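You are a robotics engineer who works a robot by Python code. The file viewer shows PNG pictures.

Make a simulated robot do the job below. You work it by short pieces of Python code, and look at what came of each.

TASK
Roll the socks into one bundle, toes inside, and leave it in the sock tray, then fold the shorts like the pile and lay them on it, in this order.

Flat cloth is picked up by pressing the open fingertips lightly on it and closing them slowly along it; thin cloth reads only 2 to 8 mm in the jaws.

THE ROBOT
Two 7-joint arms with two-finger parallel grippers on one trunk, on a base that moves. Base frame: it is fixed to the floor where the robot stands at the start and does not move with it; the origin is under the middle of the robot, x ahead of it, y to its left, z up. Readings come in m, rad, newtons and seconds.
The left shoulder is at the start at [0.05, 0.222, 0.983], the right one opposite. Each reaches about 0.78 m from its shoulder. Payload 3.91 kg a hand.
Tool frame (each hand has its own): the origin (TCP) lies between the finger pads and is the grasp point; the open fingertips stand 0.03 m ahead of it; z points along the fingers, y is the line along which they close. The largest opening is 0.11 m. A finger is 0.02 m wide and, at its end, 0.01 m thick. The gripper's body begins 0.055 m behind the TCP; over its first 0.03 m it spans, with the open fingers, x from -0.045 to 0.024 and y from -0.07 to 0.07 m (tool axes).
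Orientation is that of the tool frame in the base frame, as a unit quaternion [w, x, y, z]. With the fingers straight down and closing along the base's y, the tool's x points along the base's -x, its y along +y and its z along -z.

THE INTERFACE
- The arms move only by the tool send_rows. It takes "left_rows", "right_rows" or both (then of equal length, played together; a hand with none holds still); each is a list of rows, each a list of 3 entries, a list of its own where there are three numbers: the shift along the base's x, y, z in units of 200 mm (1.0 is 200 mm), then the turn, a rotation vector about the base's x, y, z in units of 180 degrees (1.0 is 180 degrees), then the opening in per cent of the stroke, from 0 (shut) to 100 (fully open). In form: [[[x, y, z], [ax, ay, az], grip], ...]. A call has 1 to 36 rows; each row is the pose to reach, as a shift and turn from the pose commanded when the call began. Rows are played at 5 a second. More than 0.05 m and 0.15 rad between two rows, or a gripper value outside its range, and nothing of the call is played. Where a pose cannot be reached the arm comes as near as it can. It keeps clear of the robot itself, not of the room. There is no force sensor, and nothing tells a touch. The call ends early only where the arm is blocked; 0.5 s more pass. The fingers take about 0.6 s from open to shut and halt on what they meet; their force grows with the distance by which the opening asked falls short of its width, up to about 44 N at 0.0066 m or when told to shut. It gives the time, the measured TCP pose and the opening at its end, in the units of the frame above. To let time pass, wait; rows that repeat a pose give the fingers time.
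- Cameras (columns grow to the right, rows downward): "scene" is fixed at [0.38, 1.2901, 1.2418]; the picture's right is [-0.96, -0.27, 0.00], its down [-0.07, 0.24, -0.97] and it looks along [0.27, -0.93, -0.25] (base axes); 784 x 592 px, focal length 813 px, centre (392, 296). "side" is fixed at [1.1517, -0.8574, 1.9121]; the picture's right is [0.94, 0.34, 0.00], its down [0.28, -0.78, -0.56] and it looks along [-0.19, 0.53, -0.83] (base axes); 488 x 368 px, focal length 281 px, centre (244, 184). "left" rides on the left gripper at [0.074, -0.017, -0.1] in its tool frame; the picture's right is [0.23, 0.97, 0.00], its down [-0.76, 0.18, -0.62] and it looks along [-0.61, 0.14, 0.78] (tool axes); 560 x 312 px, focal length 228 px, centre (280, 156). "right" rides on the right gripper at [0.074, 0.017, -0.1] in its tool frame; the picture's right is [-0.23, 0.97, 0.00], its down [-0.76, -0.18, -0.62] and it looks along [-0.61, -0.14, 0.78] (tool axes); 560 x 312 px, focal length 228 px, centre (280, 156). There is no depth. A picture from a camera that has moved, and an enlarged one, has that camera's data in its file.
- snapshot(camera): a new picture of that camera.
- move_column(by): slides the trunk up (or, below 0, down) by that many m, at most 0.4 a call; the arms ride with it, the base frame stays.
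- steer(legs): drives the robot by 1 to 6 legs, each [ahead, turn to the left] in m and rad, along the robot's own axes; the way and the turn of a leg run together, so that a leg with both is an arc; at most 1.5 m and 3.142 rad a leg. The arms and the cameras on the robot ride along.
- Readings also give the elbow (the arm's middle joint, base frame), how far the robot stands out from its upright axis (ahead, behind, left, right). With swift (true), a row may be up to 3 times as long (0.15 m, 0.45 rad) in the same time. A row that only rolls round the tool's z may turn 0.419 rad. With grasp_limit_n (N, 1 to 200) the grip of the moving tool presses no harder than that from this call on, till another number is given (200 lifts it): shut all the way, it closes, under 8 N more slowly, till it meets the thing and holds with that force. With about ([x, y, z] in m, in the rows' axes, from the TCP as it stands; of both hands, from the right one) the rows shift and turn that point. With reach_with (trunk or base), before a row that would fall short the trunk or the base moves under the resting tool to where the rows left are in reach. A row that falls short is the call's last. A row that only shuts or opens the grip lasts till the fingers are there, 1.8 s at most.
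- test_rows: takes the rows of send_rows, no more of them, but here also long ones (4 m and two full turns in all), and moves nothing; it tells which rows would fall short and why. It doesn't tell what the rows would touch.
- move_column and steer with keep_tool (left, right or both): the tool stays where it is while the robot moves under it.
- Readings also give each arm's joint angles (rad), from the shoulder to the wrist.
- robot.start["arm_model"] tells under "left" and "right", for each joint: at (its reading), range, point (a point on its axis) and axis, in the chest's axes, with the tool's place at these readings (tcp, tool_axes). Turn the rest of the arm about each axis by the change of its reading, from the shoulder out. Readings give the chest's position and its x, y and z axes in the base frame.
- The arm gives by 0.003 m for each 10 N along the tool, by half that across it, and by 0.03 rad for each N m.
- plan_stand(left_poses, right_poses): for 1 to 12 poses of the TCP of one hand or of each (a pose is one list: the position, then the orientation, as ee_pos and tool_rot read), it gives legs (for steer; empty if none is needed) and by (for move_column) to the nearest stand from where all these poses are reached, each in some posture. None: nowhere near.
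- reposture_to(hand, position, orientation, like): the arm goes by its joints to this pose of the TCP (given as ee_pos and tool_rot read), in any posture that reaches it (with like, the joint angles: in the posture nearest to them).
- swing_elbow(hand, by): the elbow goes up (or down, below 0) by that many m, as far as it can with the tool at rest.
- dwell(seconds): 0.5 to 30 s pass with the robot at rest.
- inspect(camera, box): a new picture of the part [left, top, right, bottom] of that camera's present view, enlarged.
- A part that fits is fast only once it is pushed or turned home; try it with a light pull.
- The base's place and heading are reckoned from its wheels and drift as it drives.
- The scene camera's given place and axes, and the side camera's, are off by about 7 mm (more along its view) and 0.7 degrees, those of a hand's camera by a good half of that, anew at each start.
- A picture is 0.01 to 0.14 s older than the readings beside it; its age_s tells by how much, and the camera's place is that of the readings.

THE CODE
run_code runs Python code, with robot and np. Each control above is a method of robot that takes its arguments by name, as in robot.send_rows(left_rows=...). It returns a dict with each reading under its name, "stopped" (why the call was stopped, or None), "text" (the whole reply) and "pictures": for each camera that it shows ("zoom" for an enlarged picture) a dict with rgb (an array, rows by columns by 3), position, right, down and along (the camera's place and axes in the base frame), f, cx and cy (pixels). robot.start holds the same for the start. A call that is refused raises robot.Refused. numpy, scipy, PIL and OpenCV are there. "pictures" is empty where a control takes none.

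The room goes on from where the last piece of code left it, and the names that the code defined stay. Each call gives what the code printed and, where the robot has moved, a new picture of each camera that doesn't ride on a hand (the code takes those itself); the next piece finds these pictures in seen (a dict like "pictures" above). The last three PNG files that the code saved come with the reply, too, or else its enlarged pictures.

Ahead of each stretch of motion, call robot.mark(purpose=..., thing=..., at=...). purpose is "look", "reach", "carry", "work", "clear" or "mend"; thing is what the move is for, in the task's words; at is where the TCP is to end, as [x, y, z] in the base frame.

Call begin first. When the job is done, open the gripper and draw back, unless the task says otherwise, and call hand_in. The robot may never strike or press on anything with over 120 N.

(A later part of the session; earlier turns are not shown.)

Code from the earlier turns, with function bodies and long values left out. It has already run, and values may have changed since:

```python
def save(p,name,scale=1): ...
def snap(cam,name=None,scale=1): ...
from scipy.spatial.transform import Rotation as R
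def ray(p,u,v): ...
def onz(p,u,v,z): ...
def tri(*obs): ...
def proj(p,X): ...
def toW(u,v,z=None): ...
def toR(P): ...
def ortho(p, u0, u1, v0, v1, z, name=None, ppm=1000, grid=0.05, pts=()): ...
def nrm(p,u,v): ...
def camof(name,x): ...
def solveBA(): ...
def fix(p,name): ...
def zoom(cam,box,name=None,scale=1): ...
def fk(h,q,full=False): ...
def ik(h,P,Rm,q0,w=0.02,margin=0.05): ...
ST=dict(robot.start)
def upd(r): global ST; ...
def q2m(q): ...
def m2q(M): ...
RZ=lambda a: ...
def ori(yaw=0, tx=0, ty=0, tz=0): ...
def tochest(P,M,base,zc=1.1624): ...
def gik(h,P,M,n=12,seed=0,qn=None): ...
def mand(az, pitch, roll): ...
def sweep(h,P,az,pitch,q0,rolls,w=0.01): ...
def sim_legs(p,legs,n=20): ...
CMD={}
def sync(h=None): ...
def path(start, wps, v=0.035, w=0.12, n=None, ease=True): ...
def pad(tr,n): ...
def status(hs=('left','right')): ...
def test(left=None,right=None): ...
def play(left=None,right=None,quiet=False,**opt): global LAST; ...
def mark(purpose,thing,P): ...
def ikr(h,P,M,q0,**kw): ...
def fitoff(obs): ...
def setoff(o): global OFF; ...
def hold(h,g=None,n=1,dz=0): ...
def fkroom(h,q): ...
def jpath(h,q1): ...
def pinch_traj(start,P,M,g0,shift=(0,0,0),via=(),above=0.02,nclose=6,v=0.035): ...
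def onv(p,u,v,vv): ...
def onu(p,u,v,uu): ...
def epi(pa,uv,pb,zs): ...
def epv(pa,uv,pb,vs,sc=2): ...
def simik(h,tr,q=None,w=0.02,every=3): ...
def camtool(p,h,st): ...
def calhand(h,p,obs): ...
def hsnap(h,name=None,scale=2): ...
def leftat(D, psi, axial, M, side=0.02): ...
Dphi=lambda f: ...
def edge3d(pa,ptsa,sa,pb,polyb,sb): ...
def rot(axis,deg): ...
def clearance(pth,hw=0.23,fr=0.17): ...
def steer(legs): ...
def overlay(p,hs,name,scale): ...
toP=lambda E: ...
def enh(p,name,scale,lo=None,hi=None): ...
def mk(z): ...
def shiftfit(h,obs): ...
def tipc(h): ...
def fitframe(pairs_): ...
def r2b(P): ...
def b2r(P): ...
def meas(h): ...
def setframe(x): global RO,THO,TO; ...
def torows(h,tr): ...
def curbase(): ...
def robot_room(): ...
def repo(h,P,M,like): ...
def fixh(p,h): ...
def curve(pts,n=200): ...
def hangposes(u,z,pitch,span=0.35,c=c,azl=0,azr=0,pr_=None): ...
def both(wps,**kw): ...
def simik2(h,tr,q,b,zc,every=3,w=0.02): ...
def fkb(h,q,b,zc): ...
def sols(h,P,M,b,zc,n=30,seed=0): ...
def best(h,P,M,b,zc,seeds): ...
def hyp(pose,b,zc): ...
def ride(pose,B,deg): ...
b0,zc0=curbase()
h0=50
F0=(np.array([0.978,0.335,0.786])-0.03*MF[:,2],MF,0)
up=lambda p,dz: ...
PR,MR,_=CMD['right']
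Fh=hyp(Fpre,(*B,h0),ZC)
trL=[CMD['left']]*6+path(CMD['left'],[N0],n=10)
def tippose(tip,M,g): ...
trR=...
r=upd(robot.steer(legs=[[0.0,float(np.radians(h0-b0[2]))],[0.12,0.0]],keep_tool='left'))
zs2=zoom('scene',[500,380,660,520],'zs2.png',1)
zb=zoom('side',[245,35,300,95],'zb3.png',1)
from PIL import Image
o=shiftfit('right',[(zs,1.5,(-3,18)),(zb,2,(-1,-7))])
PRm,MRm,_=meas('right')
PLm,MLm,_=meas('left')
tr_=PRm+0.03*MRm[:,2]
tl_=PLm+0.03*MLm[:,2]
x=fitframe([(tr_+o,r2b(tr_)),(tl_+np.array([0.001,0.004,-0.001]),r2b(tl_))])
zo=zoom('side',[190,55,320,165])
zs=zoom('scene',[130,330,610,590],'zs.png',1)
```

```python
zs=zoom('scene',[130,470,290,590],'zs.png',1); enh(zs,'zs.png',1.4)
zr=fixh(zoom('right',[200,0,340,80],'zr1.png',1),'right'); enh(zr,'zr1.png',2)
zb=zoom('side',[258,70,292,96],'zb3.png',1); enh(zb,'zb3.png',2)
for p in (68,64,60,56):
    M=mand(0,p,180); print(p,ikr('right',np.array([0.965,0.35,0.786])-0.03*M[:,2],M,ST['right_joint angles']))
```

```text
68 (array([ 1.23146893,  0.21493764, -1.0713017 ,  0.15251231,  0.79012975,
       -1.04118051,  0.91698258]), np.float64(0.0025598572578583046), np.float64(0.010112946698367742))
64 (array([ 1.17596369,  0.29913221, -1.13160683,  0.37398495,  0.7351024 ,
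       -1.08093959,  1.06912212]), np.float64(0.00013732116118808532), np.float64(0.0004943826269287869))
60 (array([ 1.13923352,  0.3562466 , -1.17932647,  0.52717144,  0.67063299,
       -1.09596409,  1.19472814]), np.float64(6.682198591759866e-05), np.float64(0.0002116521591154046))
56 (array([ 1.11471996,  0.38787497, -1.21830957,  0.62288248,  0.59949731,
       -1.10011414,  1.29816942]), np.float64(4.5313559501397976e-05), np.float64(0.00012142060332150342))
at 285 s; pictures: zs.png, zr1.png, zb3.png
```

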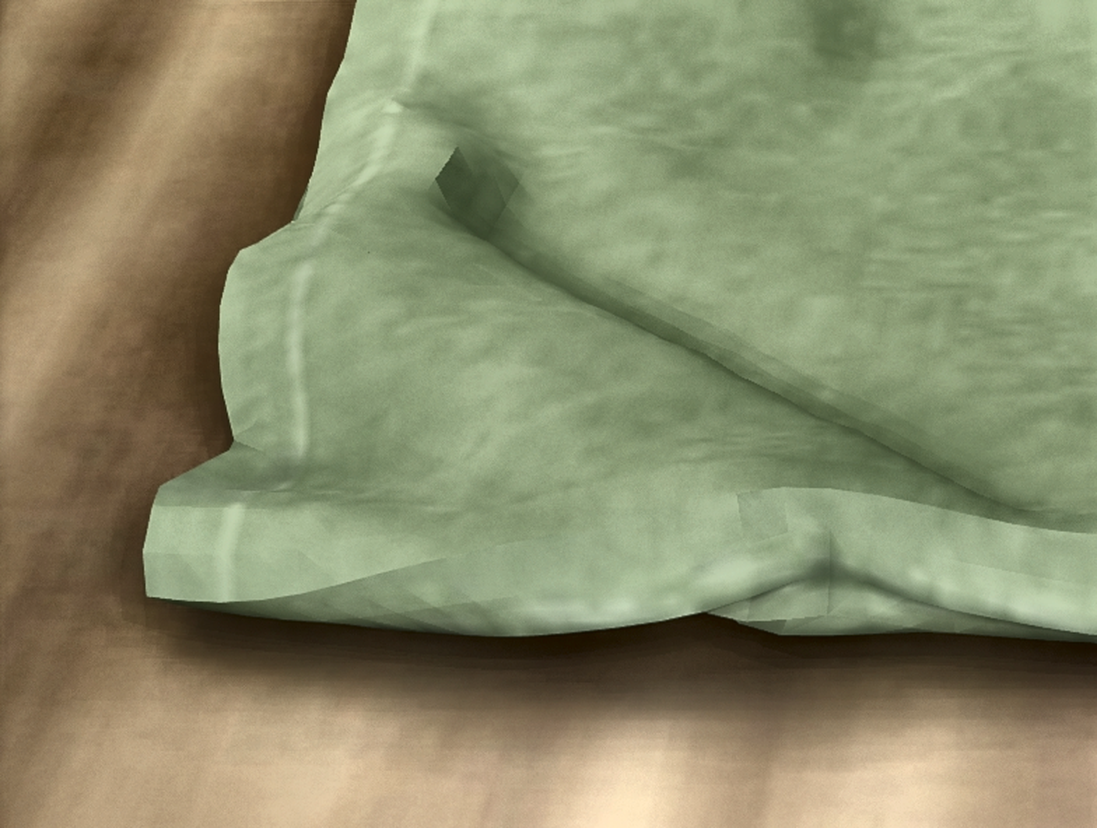

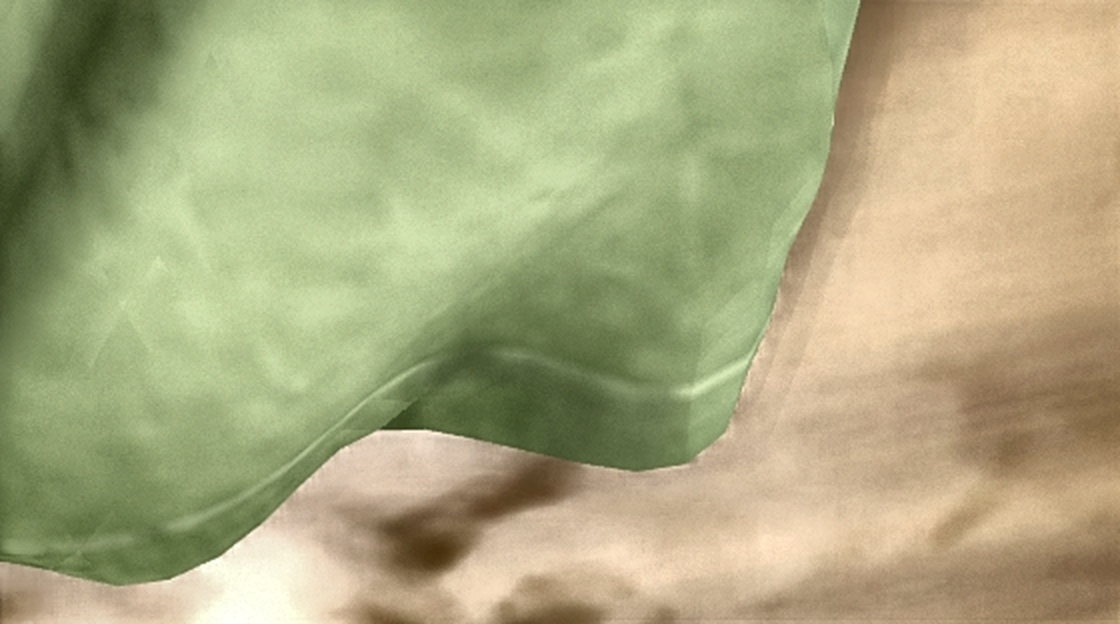

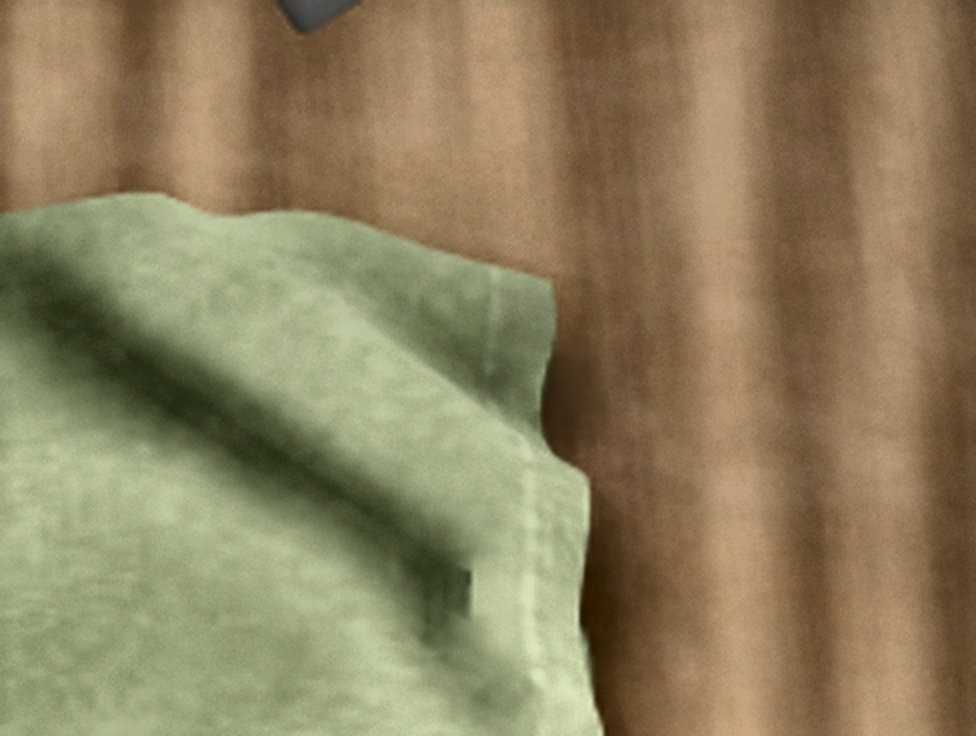

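```python
for x,y in [(725,430),(760,340),(800,230),(830,140),(858,0)]: print(toR(onz(zr,x/2,y/2,0.792)).round(3))
MF=mand(-4,60,180); tip=np.array([0.975,0.353,0.7855]); P=tip-0.03*MF[:,2]
tr=pinch_traj(CMD['right'],P,MF,0.05,shift=(-0.0013,-0.019,0),above=0.025,nclose=6,v=0.03)
r=test(right=tr)
if 'every row' in r['text']:
    mark('reach','shorts (left hem corner)',P)
    play(right=tr)
    zr=fixh(zoom('right',[180,30,380,170],'zr1.png',1),'right'); enh(zr,'zr1.png',2)
    zs=zoom('scene',[120,440,320,590],'zs.png',1); enh(zs,'zs.png',1.4)
```

```text
[1.    0.35  0.792]
[0.986 0.356 0.792]
[0.971 0.362 0.792]
[0.96  0.366 0.792]
[0.945 0.369 0.792]
right hand would fall short: row 8 (row 8: joint 4 at its end (1 is at the shoulder); short by 0.005 m and 0.0 rad; another posture of the arm reaches the last pose; with reach_with the robot looks for a place from which the rows are in reach)
at 285 s; pictures: scene, side
```

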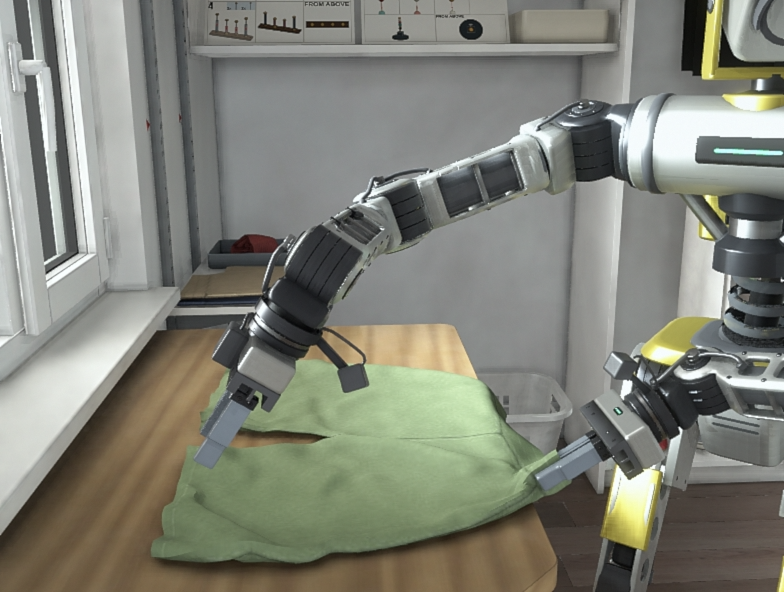

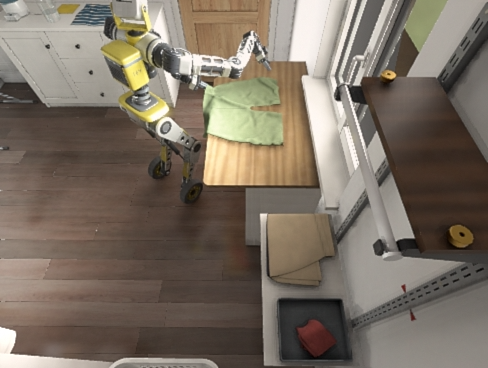

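```python
MF=mand(0,55,180); tip=np.array([0.976,0.356,0.786]); P=tip-0.03*MF[:,2]
tr=pinch_traj(CMD['right'],P,MF,0.046,shift=(0,-0.018,0),above=0.025,nclose=6,v=0.03)
r=test(right=tr)
if 'every row' in r['text']:
    mark('reach','shorts (left hem corner)',P)
    play(right=tr)
    zr=fixh(zoom('right',[180,30,380,170],'zr1.png',1),'right'); enh(zr,'zr1.png',2)
    zs=zoom('scene',[120,440,320,590],'zs.png',1); enh(zs,'zs.png',1.4)
```

```text
every row is in reach
right P [0.9591 0.3384 0.8132] err [0.3 0.4 2.6] ang 0.6 grip 0.0025 q [ 1.09  0.42 -1.18  0.66  0.56 -1.09  1.3 ]
t 288.2 chest [0.256 0.08  1.164]
at 288 s; pictures: scene, side, zr1.png, zs.png
```

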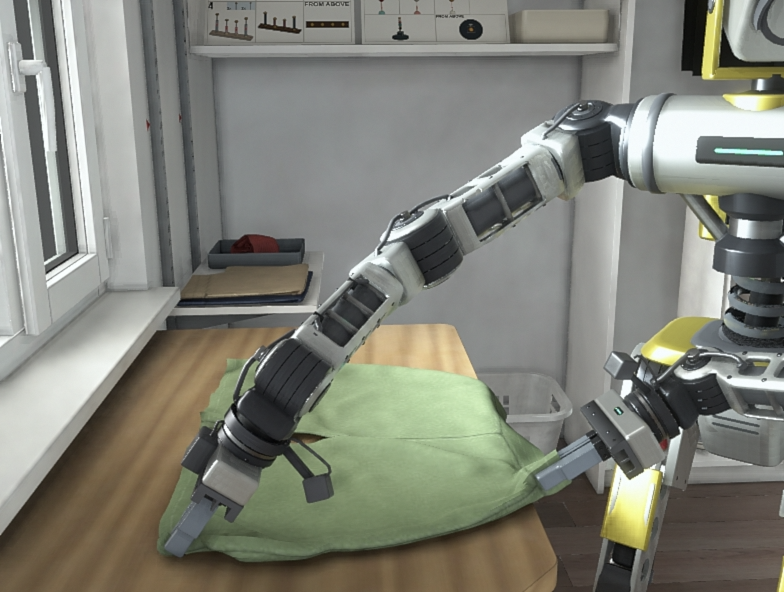

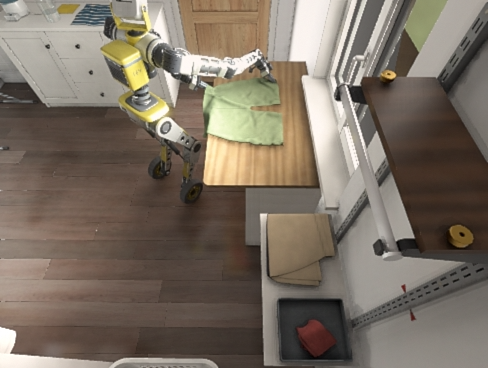

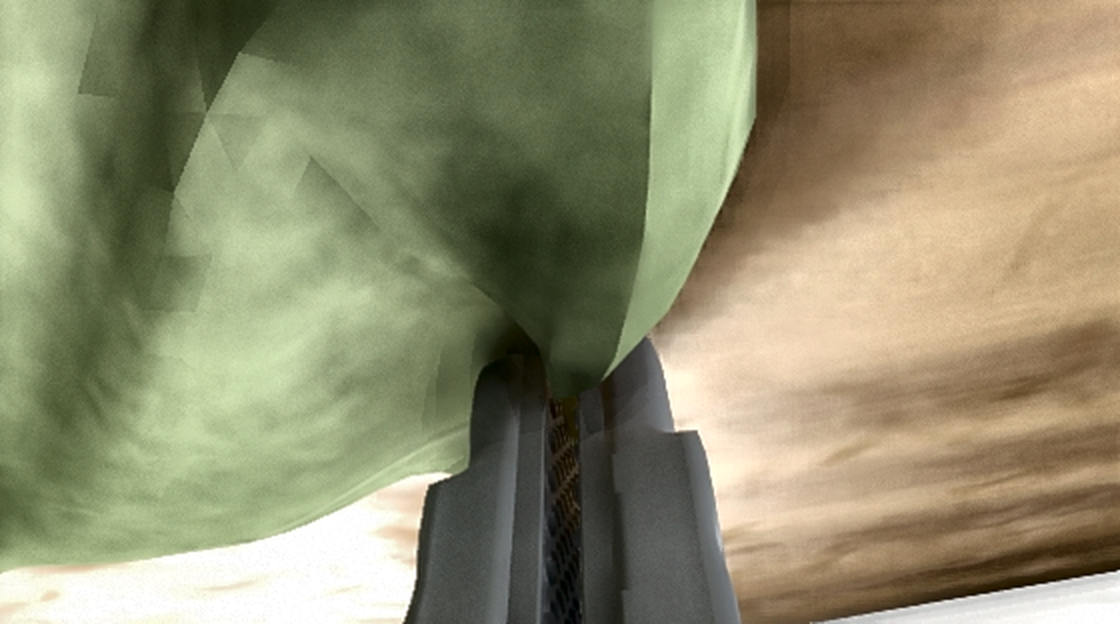

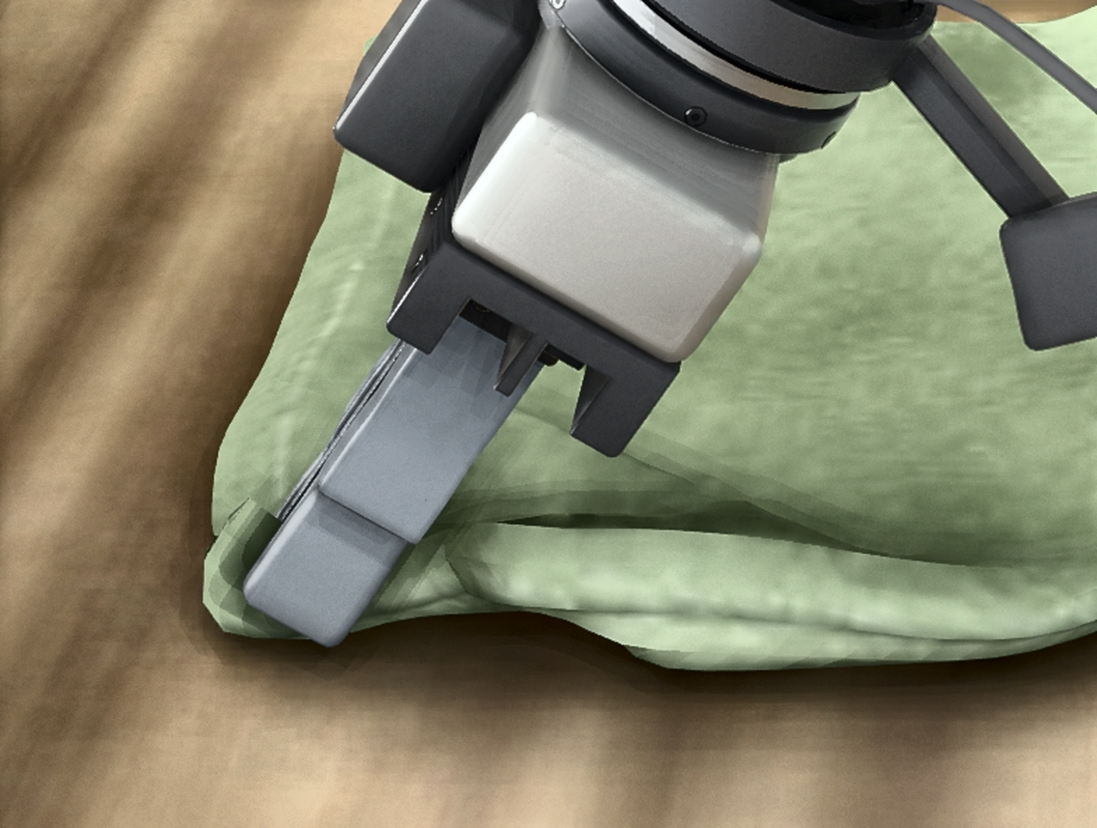

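```python
RU=lambda d:R.from_rotvec([np.radians(d),0,0]).as_matrix()
N1=(np.array([0.555,0.215,0.905]),mand(12,30,85),0)
F1=tippose([0.93,0.05,1.005],RU(12)@mand(5,48,180),0)
n=18
trR=path(CMD['right'],[tippose([0.972,0.315,0.86],MF,0),tippose([0.962,0.24,0.95],mand(2,52,180),0),tippose([0.945,0.14,0.995],RU(6)@mand(4,50,180),0),F1],n=n)
trL=path(CMD['left'],[(np.array([0.556,0.243,0.86]),mand(5,31,40),0),N1],n=n)
print([round(float(np.linalg.norm(a[0]+0.03*a[1][:,2]-b[0]-0.025*b[1][:,2])),3) for a,b in zip(trR,trL)])
r=test(left=trL,right=trR)
if 'every row' in r['text']:
    mark('work','shorts (fold lengthwise)',F1[0])
    play(left=trL,right=trR)
    zo=zoom('side',[190,40,320,165]); enh(zo,'zb3.png',2)
```

```text
[0.408, 0.406, 0.404, 0.402, 0.401, 0.4, 0.399, 0.398, 0.398, 0.398, 0.398, 0.398, 0.399, 0.4, 0.402, 0.404, 0.407, 0.408]
every row is in reach
left P [0.555  0.2174 0.9042] err [ 0.   2.4 -0.8] ang 0.3 grip 0.0022 q [ 1.51 -0.19 -2.16  2.09  0.17 -1.45 -2.59]
right P [0.91   0.0446 1.027 ] err [-0.   0.9  0.6] ang 0.5 grip 0.0025 q [ 1.01  1.85 -1.12  2.11  0.95 -0.96  1.43]
t 292.6 chest [0.257 0.078 1.163]
at 293 s; pictures: scene, side, zb3.png
```

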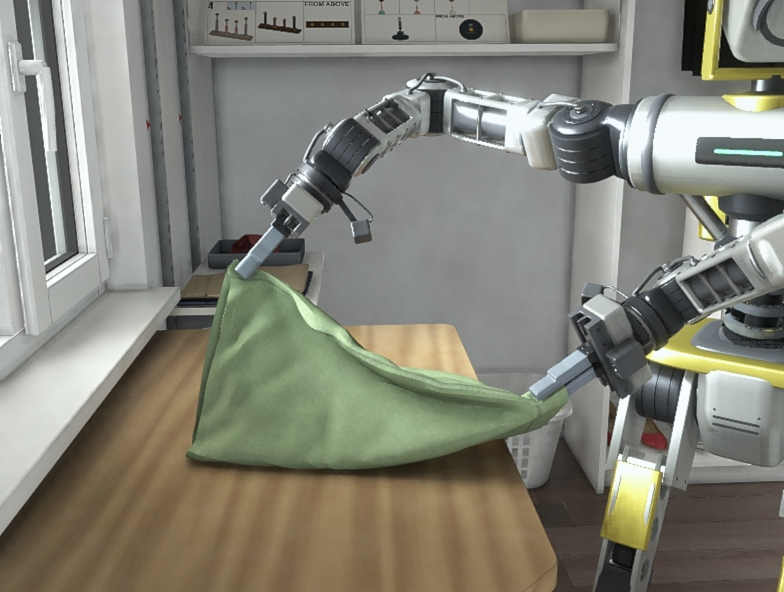

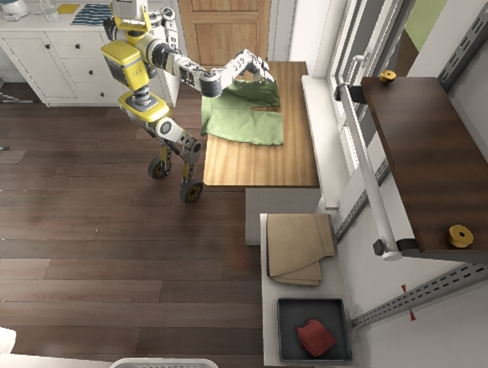

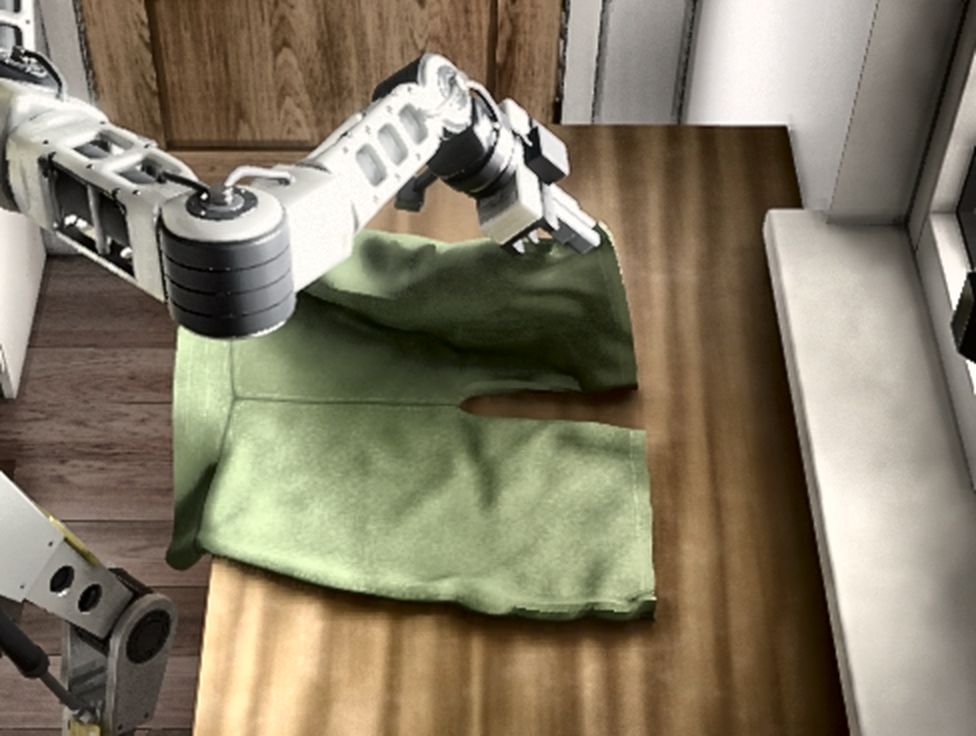

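```python
ortho(zo,0.45,1.15,-0.35,0.3,0.787,'or.png',ppm=1000)
bn,_=curbase(); print(ride(CMD['left'],bn,-48)[0])
mark('work','shorts (fold lengthwise)',ride(CMD['left'],bn,-48)[0])
r=upd(robot.steer(legs=[[0.0,float(np.radians(-48))]],keep_tool='right')); print(r['stopped'],curbase()); status(); sync()
zo=zoom('side',[190,40,320,165]); enh(zo,'zb3.png',2); ortho(zo,0.45,1.15,-0.35,0.3,0.787,'or2.png',ppm=1000)
```

```text
[ 0.55808038 -0.05163347  0.905     ]
None ((np.float64(0.25701055239038506), np.float64(0.07825409063997234), np.float64(2.8278487583152683)), np.float64(1.163603585181838))
left P [ 0.5605 -0.0478  0.905 ] err [   5.5 -262.8    0. ] ang 47.6 grip 0.0022 q [ 1.52 -0.19 -2.16  2.08  0.17 -1.45 -2.59]
right P [0.9103 0.0497 1.0271] err [0.3 6.1 0.7] ang 0.4 grip 0.0025 q [ 1.33  0.33 -1.18  1.31  0.8  -1.18  0.96]
t 300.0 chest [0.257 0.078 1.164]
at 300 s; pictures: scene, side, or.png, zb3.png, or2.png
```

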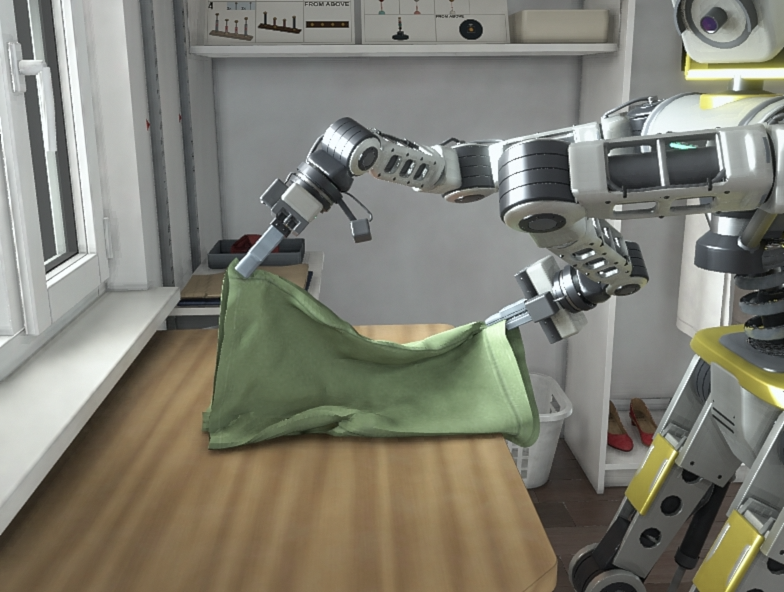

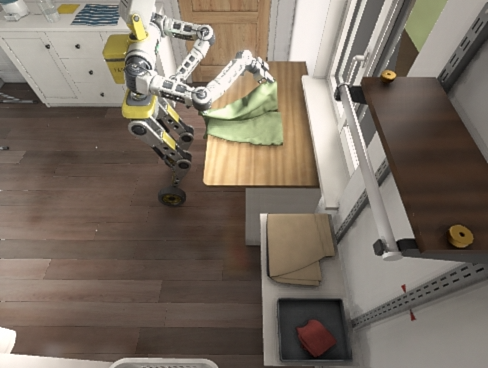

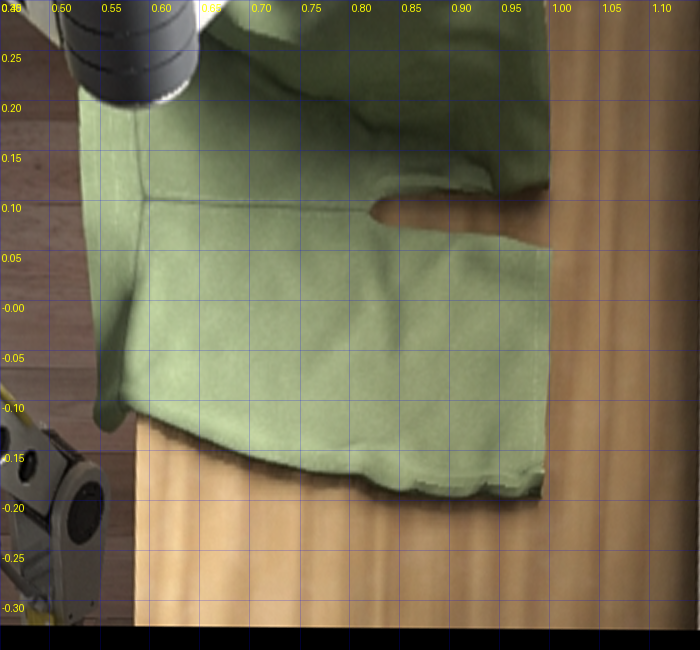

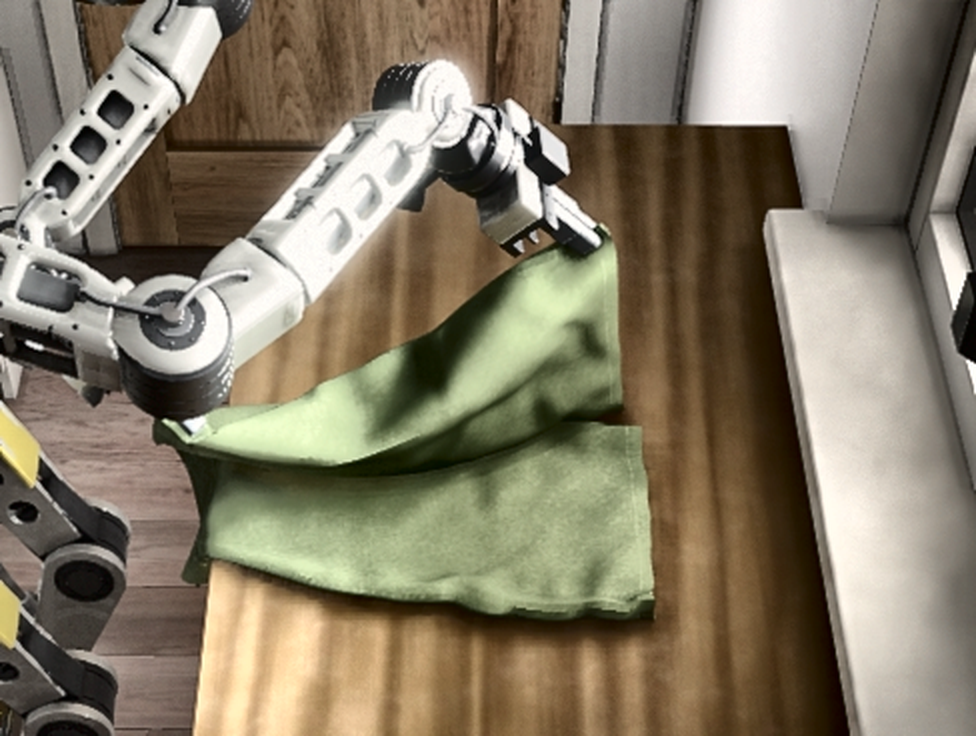

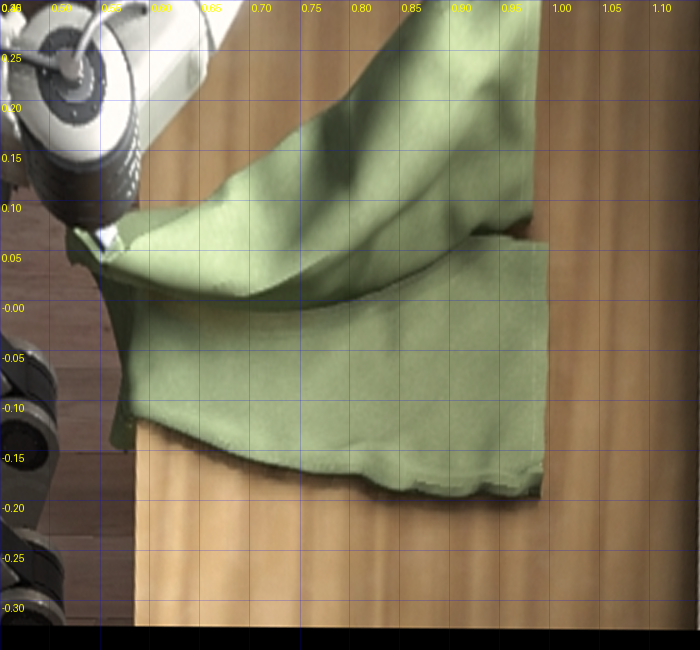

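```python
print(CMD['left'][1].round(2))
n=18
M3=RU(35)@mand(0,50,180)
trR=path(CMD['right'],[tippose([0.972,-0.035,0.985],RU(20)@mand(3,48,180),0),tippose([0.984,-0.125,0.91],RU(29)@mand(0,49,180),0),tippose([0.984,-0.172,0.818],M3,0)],n=n)
for az,p,roll,u_ in [(-33,30,100,0.54),(-38,30,98,0.54),(-40,30,90,0.545),(-44,32,90,0.55)]:
    N3=(np.array([u_,-0.098,0.838]),mand(az,p,roll),0)
    trL=[CMD['left']]*3+path(CMD['left'],[(np.array([u_+0.006,-0.07,0.888]),mand((az-36)/2,30,(roll+85)/2),0),N3],n=n-3)
    r=test(left=trL,right=trR)
    if 'every row' in r['text']: print(az,p,roll); break
print([round(float(np.linalg.norm(a[0]+0.03*a[1][:,2]-b[0]-0.025*b[1][:,2])),3) for a,b in zip(trR,trL)])
if 'every row' in r['text']:
    mark('work','shorts (fold lengthwise)',trR[-1][0])
    play(left=trL,right=trR)
    zo=zoom('side',[190,80,320,165]); enh(zo,'zb3.png',2)
    zs=zoom('scene',[160,280,600,480],'zs.png',1); enh(zs,'zs.png',1.5)
    pr=hsnap('right','r1.png')
```

```text
[[-0.54 -0.45  0.7 ]
 [-0.84  0.22 -0.5 ]
 [ 0.07 -0.86 -0.5 ]]
every row is in reach
-33 30 100
[0.389, 0.393, 0.397, 0.403, 0.41, 0.415, 0.419, 0.422, 0.424, 0.426, 0.427, 0.428, 0.428, 0.428, 0.429, 0.43, 0.43, 0.43]
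left P [ 0.5399 -0.0977  0.8372] err [-0.1  0.3 -0.8] ang 0.3 grip 0.0022 q [ 1.23 -0.35 -2.23  1.77  0.07 -1.46 -2.88]
right P [ 0.9654 -0.1851  0.8362] err [ 0.7  0.1 -0.6] ang 0.2 grip 0.0025 q [ 1.02  0.43 -0.74  0.46  1.64 -0.74 -0.26]
t 304.9 chest [0.258 0.079 1.164]
at 305 s; pictures: scene, side, zb3.png, zs.png, r1.png
```

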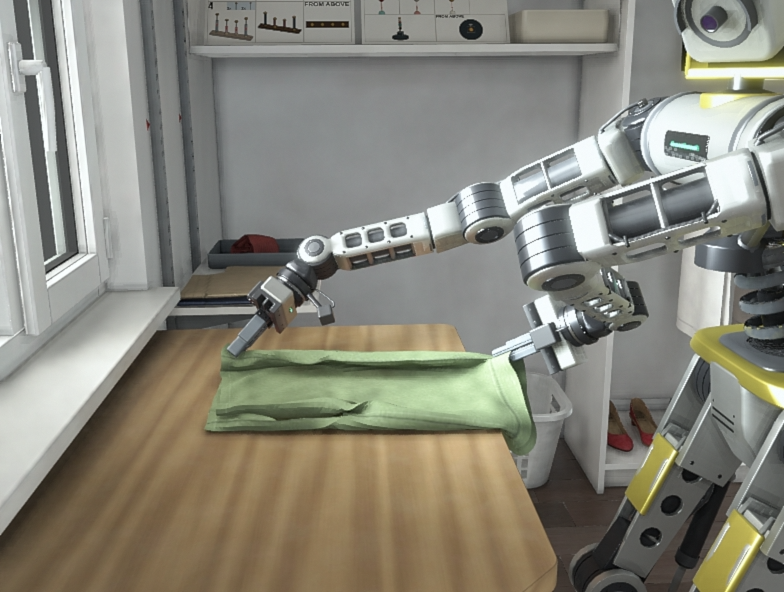

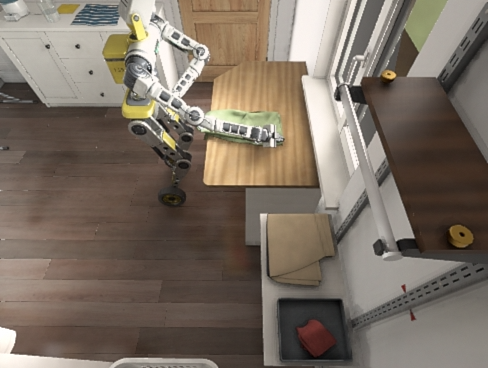

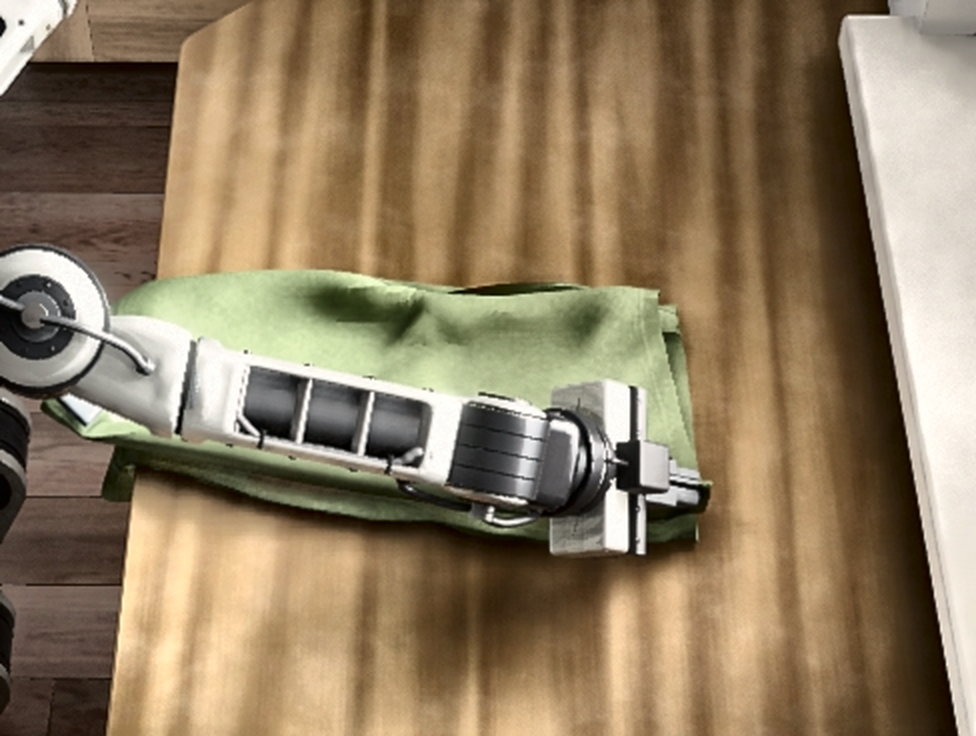

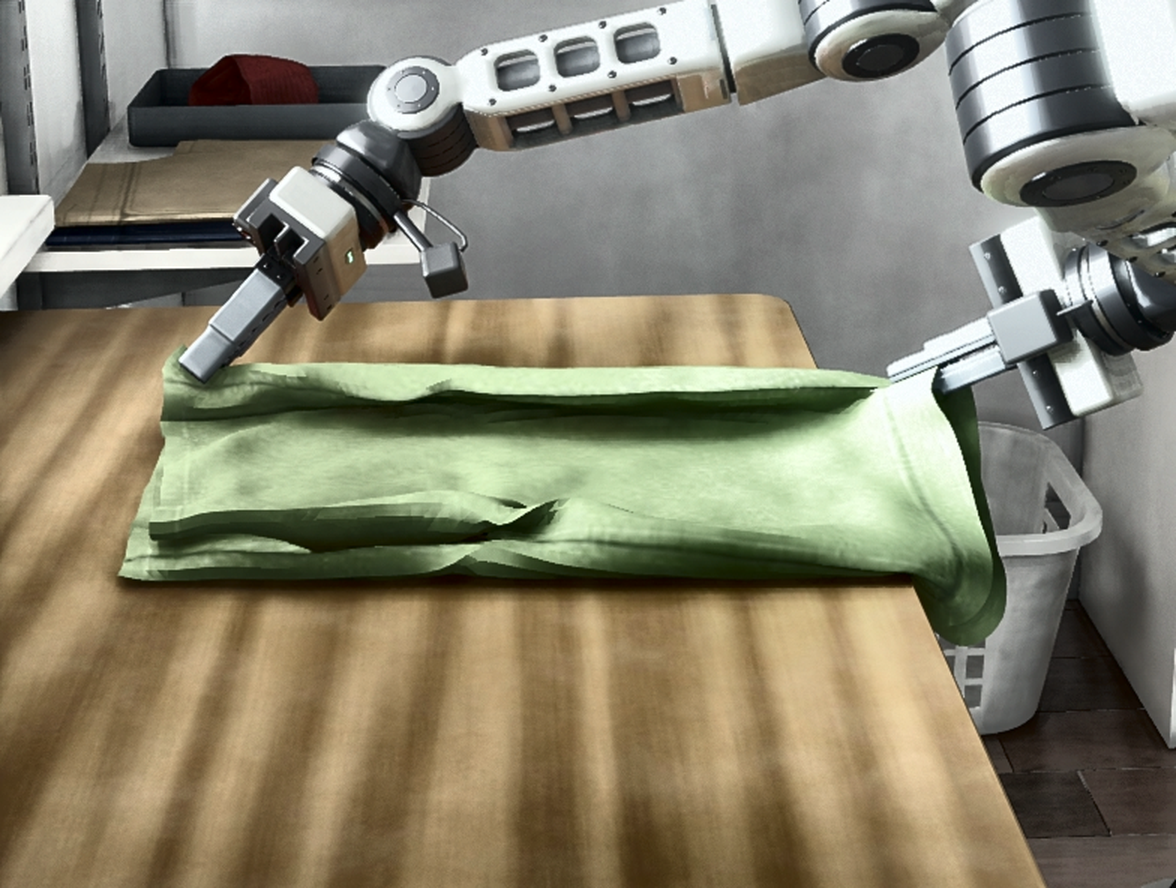

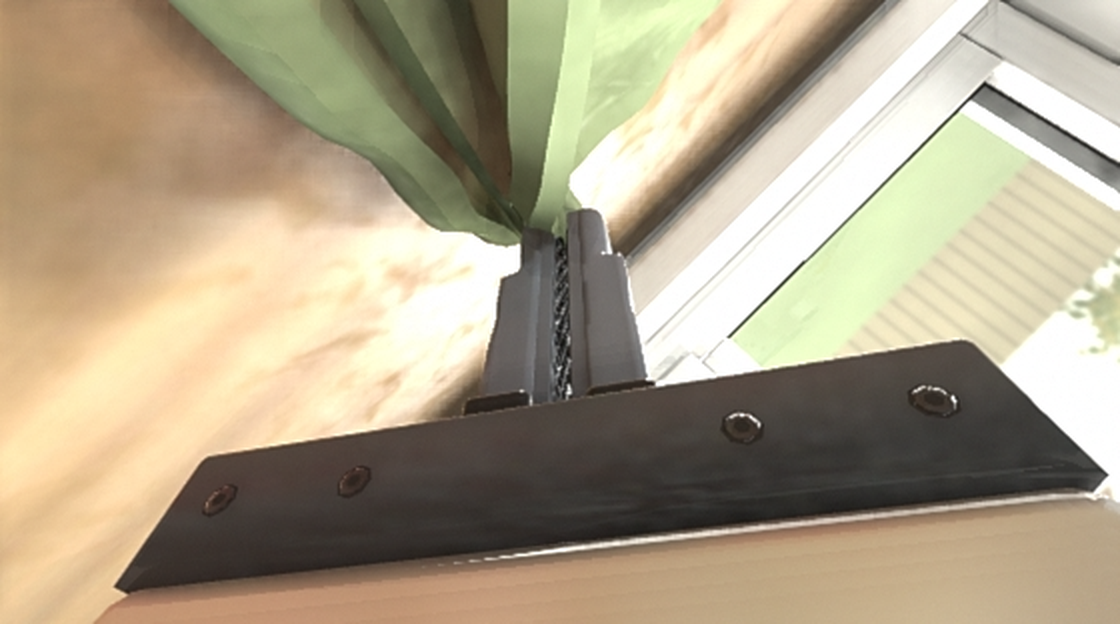

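```python
PR,MR,_=CMD['right']; PL,ML,_=CMD['left']
a=PR+np.array([0,-0.006,-0.006])
trR=[(a,MR,0.0),(a+[0,-0.002,0.002],MR,0.012),(a+[0,-0.008,0.005],MR,0.022)]
trR+=path(trR[-1],[(a+np.array([-0.012,-0.04,0.02]),MR,0.024),(np.array([0.88,-0.30,0.93]),RU(15)@mand(-5,45,180),0.035)],v=0.03)
for dest,Md in [([0.50,-0.085,0.86],mand(-35,32,95)),([0.505,-0.08,0.865],mand(-40,35,92)),([0.51,-0.07,0.87],mand(-45,35,90))]:
    trL=[(PL,ML,0.0),(PL,ML,0.012),(PL,ML,0.022)]
    trL+=path(trL[-1],[(np.array(dest),Md,0.022),(np.array([0.53,0.06,0.92]),mand(-30,30,45),0.035)],v=0.03)
    n=max(len(trL),len(trR)); r=test(left=pad(trL,n),right=pad(trR,n))
    if 'every row' in r['text']: print(dest,n); break
if 'every row' in r['text']:
    mark('clear','shorts',trR[-1][0])
    play(left=trL,right=trR)
    zo=zoom('side',[190,90,300,165]); ortho(zo,0.45,1.1,-0.3,0.2,0.795,'or.png',ppm=1500)
    zs=zoom('scene',[160,280,600,480],'zs.png',1); enh(zs,'zs.png',1.5)
    pl=hsnap('left','l1.png')
```

```text
left hand would fall short: row 4, 5, 6, 7, 8, 9, 10, 11, 12, 13, 14 (row 4: the arm would meet the robot's body; short by 0.006 m and 0.0 rad; another posture of the arm reaches the last pose; with reach_with the robot looks for a place from which the rows are in reach)
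left hand would fall short: row 5, 6, 7, 8, 9, 10, 11, 12, 13, 14 (row 5: the arm would meet the robot's body; short by 0.031 m and 0.087 rad; another posture of the arm reaches the last pose; with reach_with the robot looks for a place from which the rows are in reach)
left hand would fall short: row 8, 9, 10, 11, 12, 13, 14, 15 (row 8: the arm would meet the robot's body; short by 0.015 m and 0.105 rad; another posture of the arm reaches the last pose; with reach_with the robot looks for a place from which the rows are in reach)
at 305 s; pictures: scene, side
```

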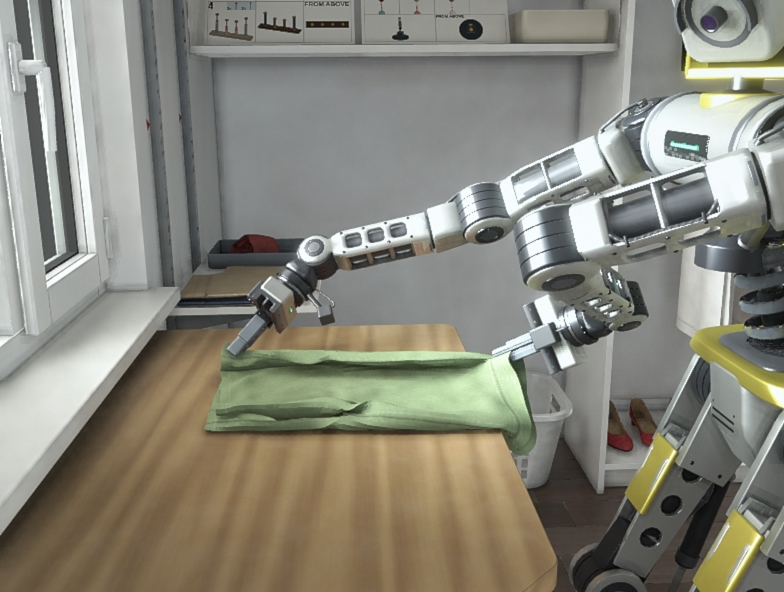

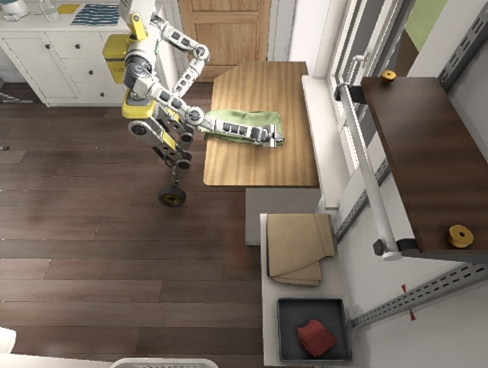

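```python
for dest,Md in [([0.512,-0.075,0.872],mand(-44,40,90)),([0.51,-0.07,0.87],mand(-45,35,90))]:
    trL=[(PL,ML,0.0),(PL,ML,0.012),(PL,ML,0.022)]
    trL+=path(trL[-1],[(np.array(dest),Md,0.022)],n=6)
    n=max(len(trL),len(trR)); r=test(left=pad(trL,n),right=pad(trR,n))
    if 'every row' in r['text']: print(dest,n); break
print(PL+0.03*ML[:,2], np.array(dest)+0.03*Md[:,2])
if 'every row' in r['text']:
    mark('clear','shorts',trR[-1][0])
    play(left=trL,right=trR)
    zo=zoom('side',[190,90,300,165]); ortho(zo,0.45,1.1,-0.3,0.2,0.795,'or.png',ppm=1500)
    zs=zoom('scene',[160,280,600,480],'zs.png',1); enh(zs,'zs.png',1.5)
    pl=hsnap('left','l1.png')
```

```text
every row is in reach
[0.512, -0.075, 0.872] 10
[ 0.5617893  -0.11215014  0.823     ] [ 0.52853139 -0.09096418  0.85271637]
left P [ 0.5122 -0.0755  0.8718] err [ 0.2 -0.5 -0.2] ang 0.3 grip 0.0215 q [ 1.34 -0.21 -2.09  2.03  0.25 -1.36 -2.92]
right P [ 0.8799 -0.3     0.9309] err [-0.1  0.   0.9] ang 0.3 grip 0.0345 q [ 0.89  1.04 -0.9   1.38  1.14 -0.78  0.51]
t 307.6 chest [0.258 0.079 1.164]
at 309 s; pictures: scene, side, or.png, zs.png, l1.png
```

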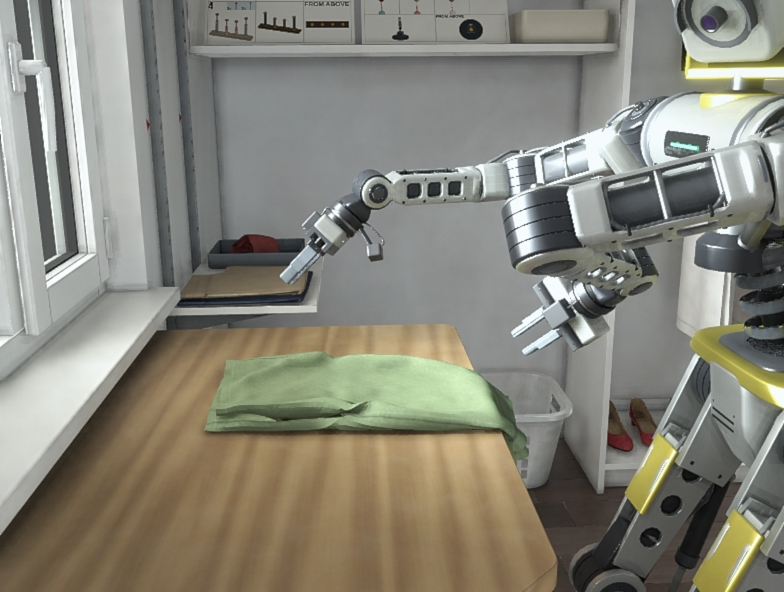

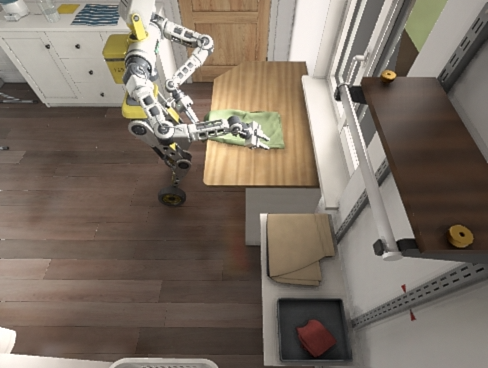

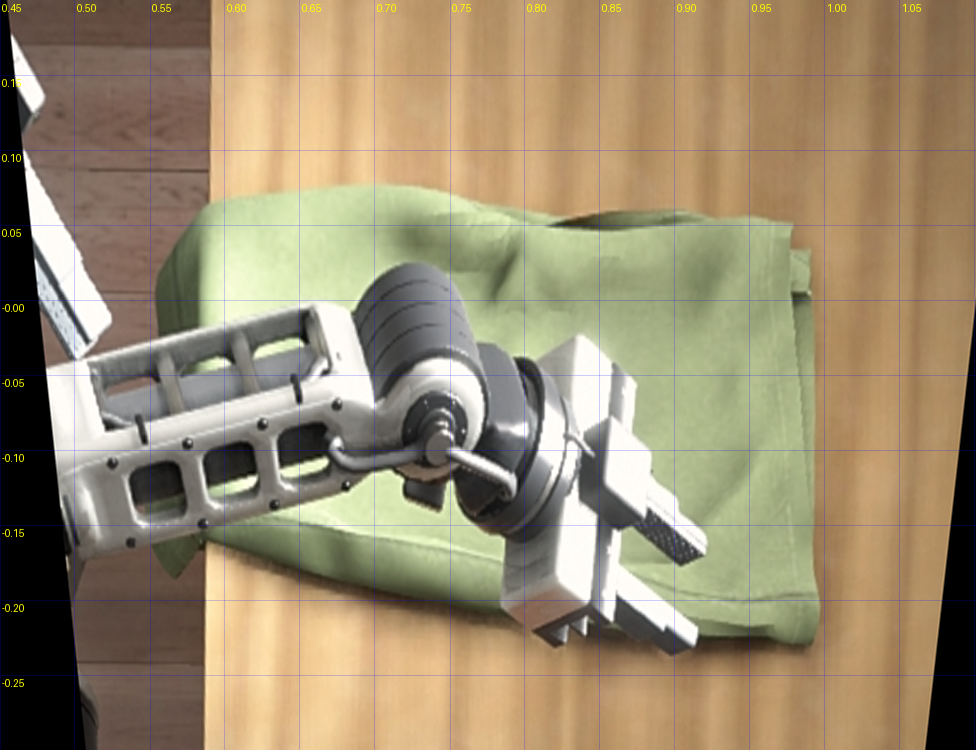

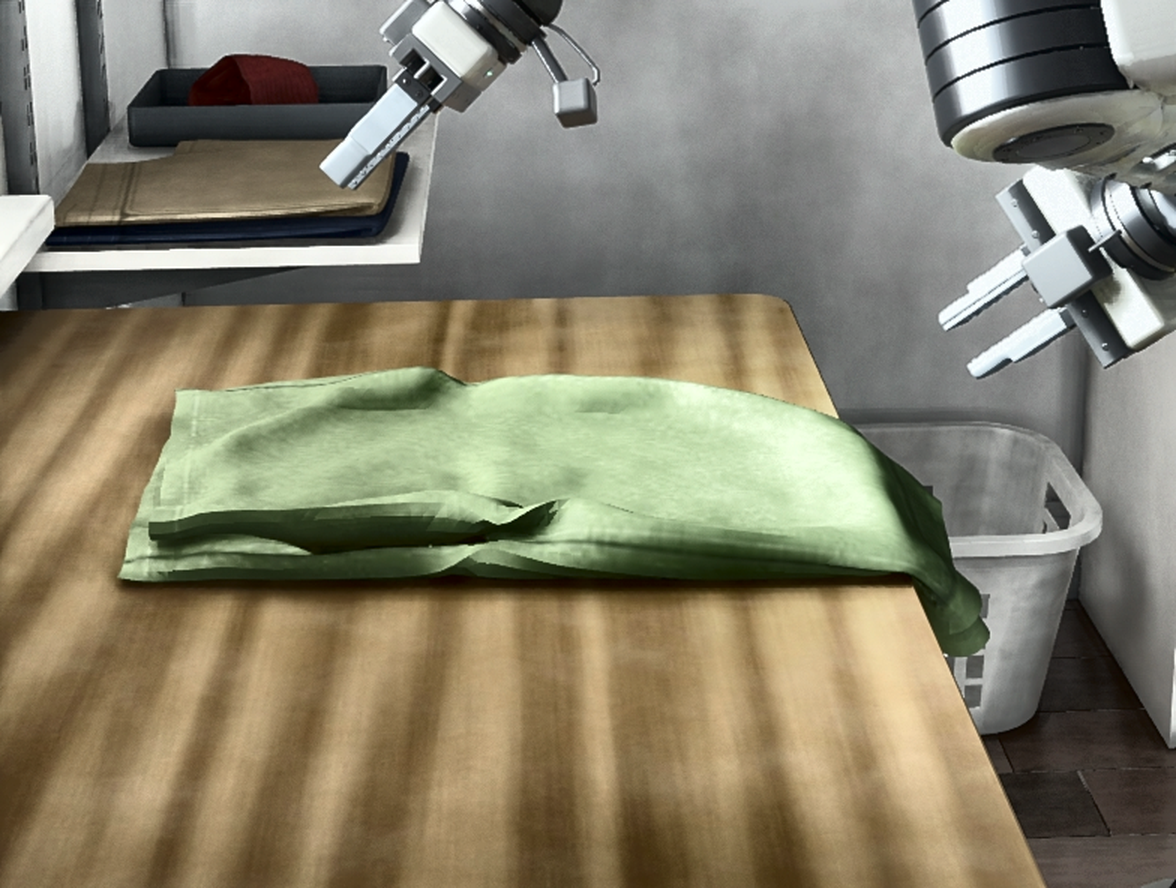

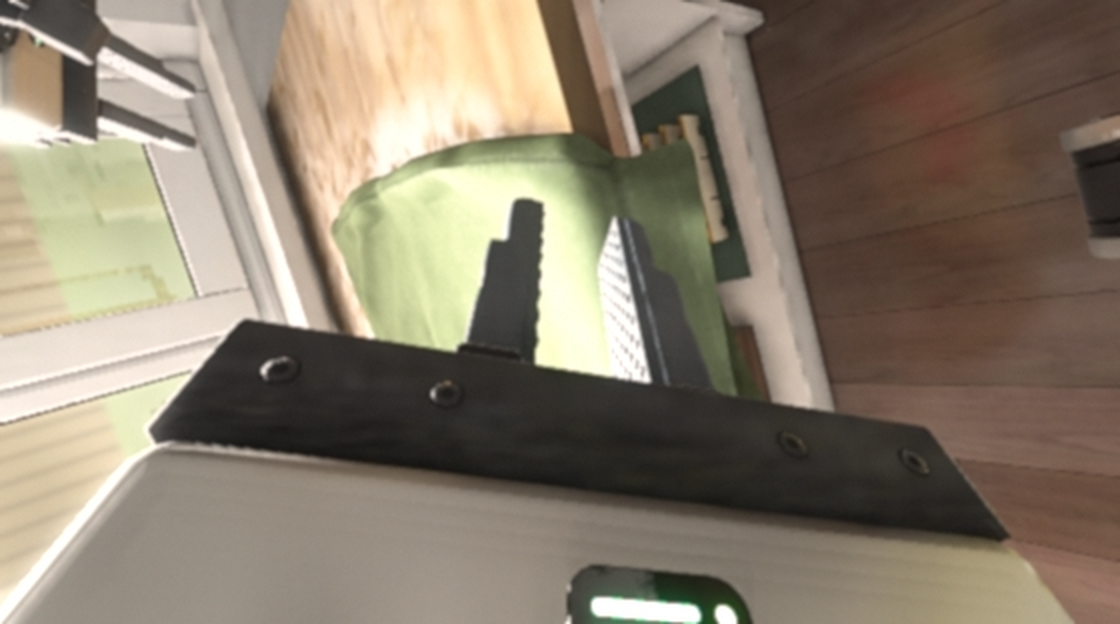

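```python
zs=zoom('scene',[450,350,570,470],'zs.png',1); enh(zs,'zs.png',1.5)
zb=zoom('side',[192,105,226,150],'zb3.png',1); enh(zb,'zb3.png',2)
zl=fixh(zoom('left',[260,40,420,210],'zl1.png',1),'left'); enh(zl,'zl1.png',2)
```

```text
at 309 s; pictures: zs.png, zb3.png, zl1.png
```

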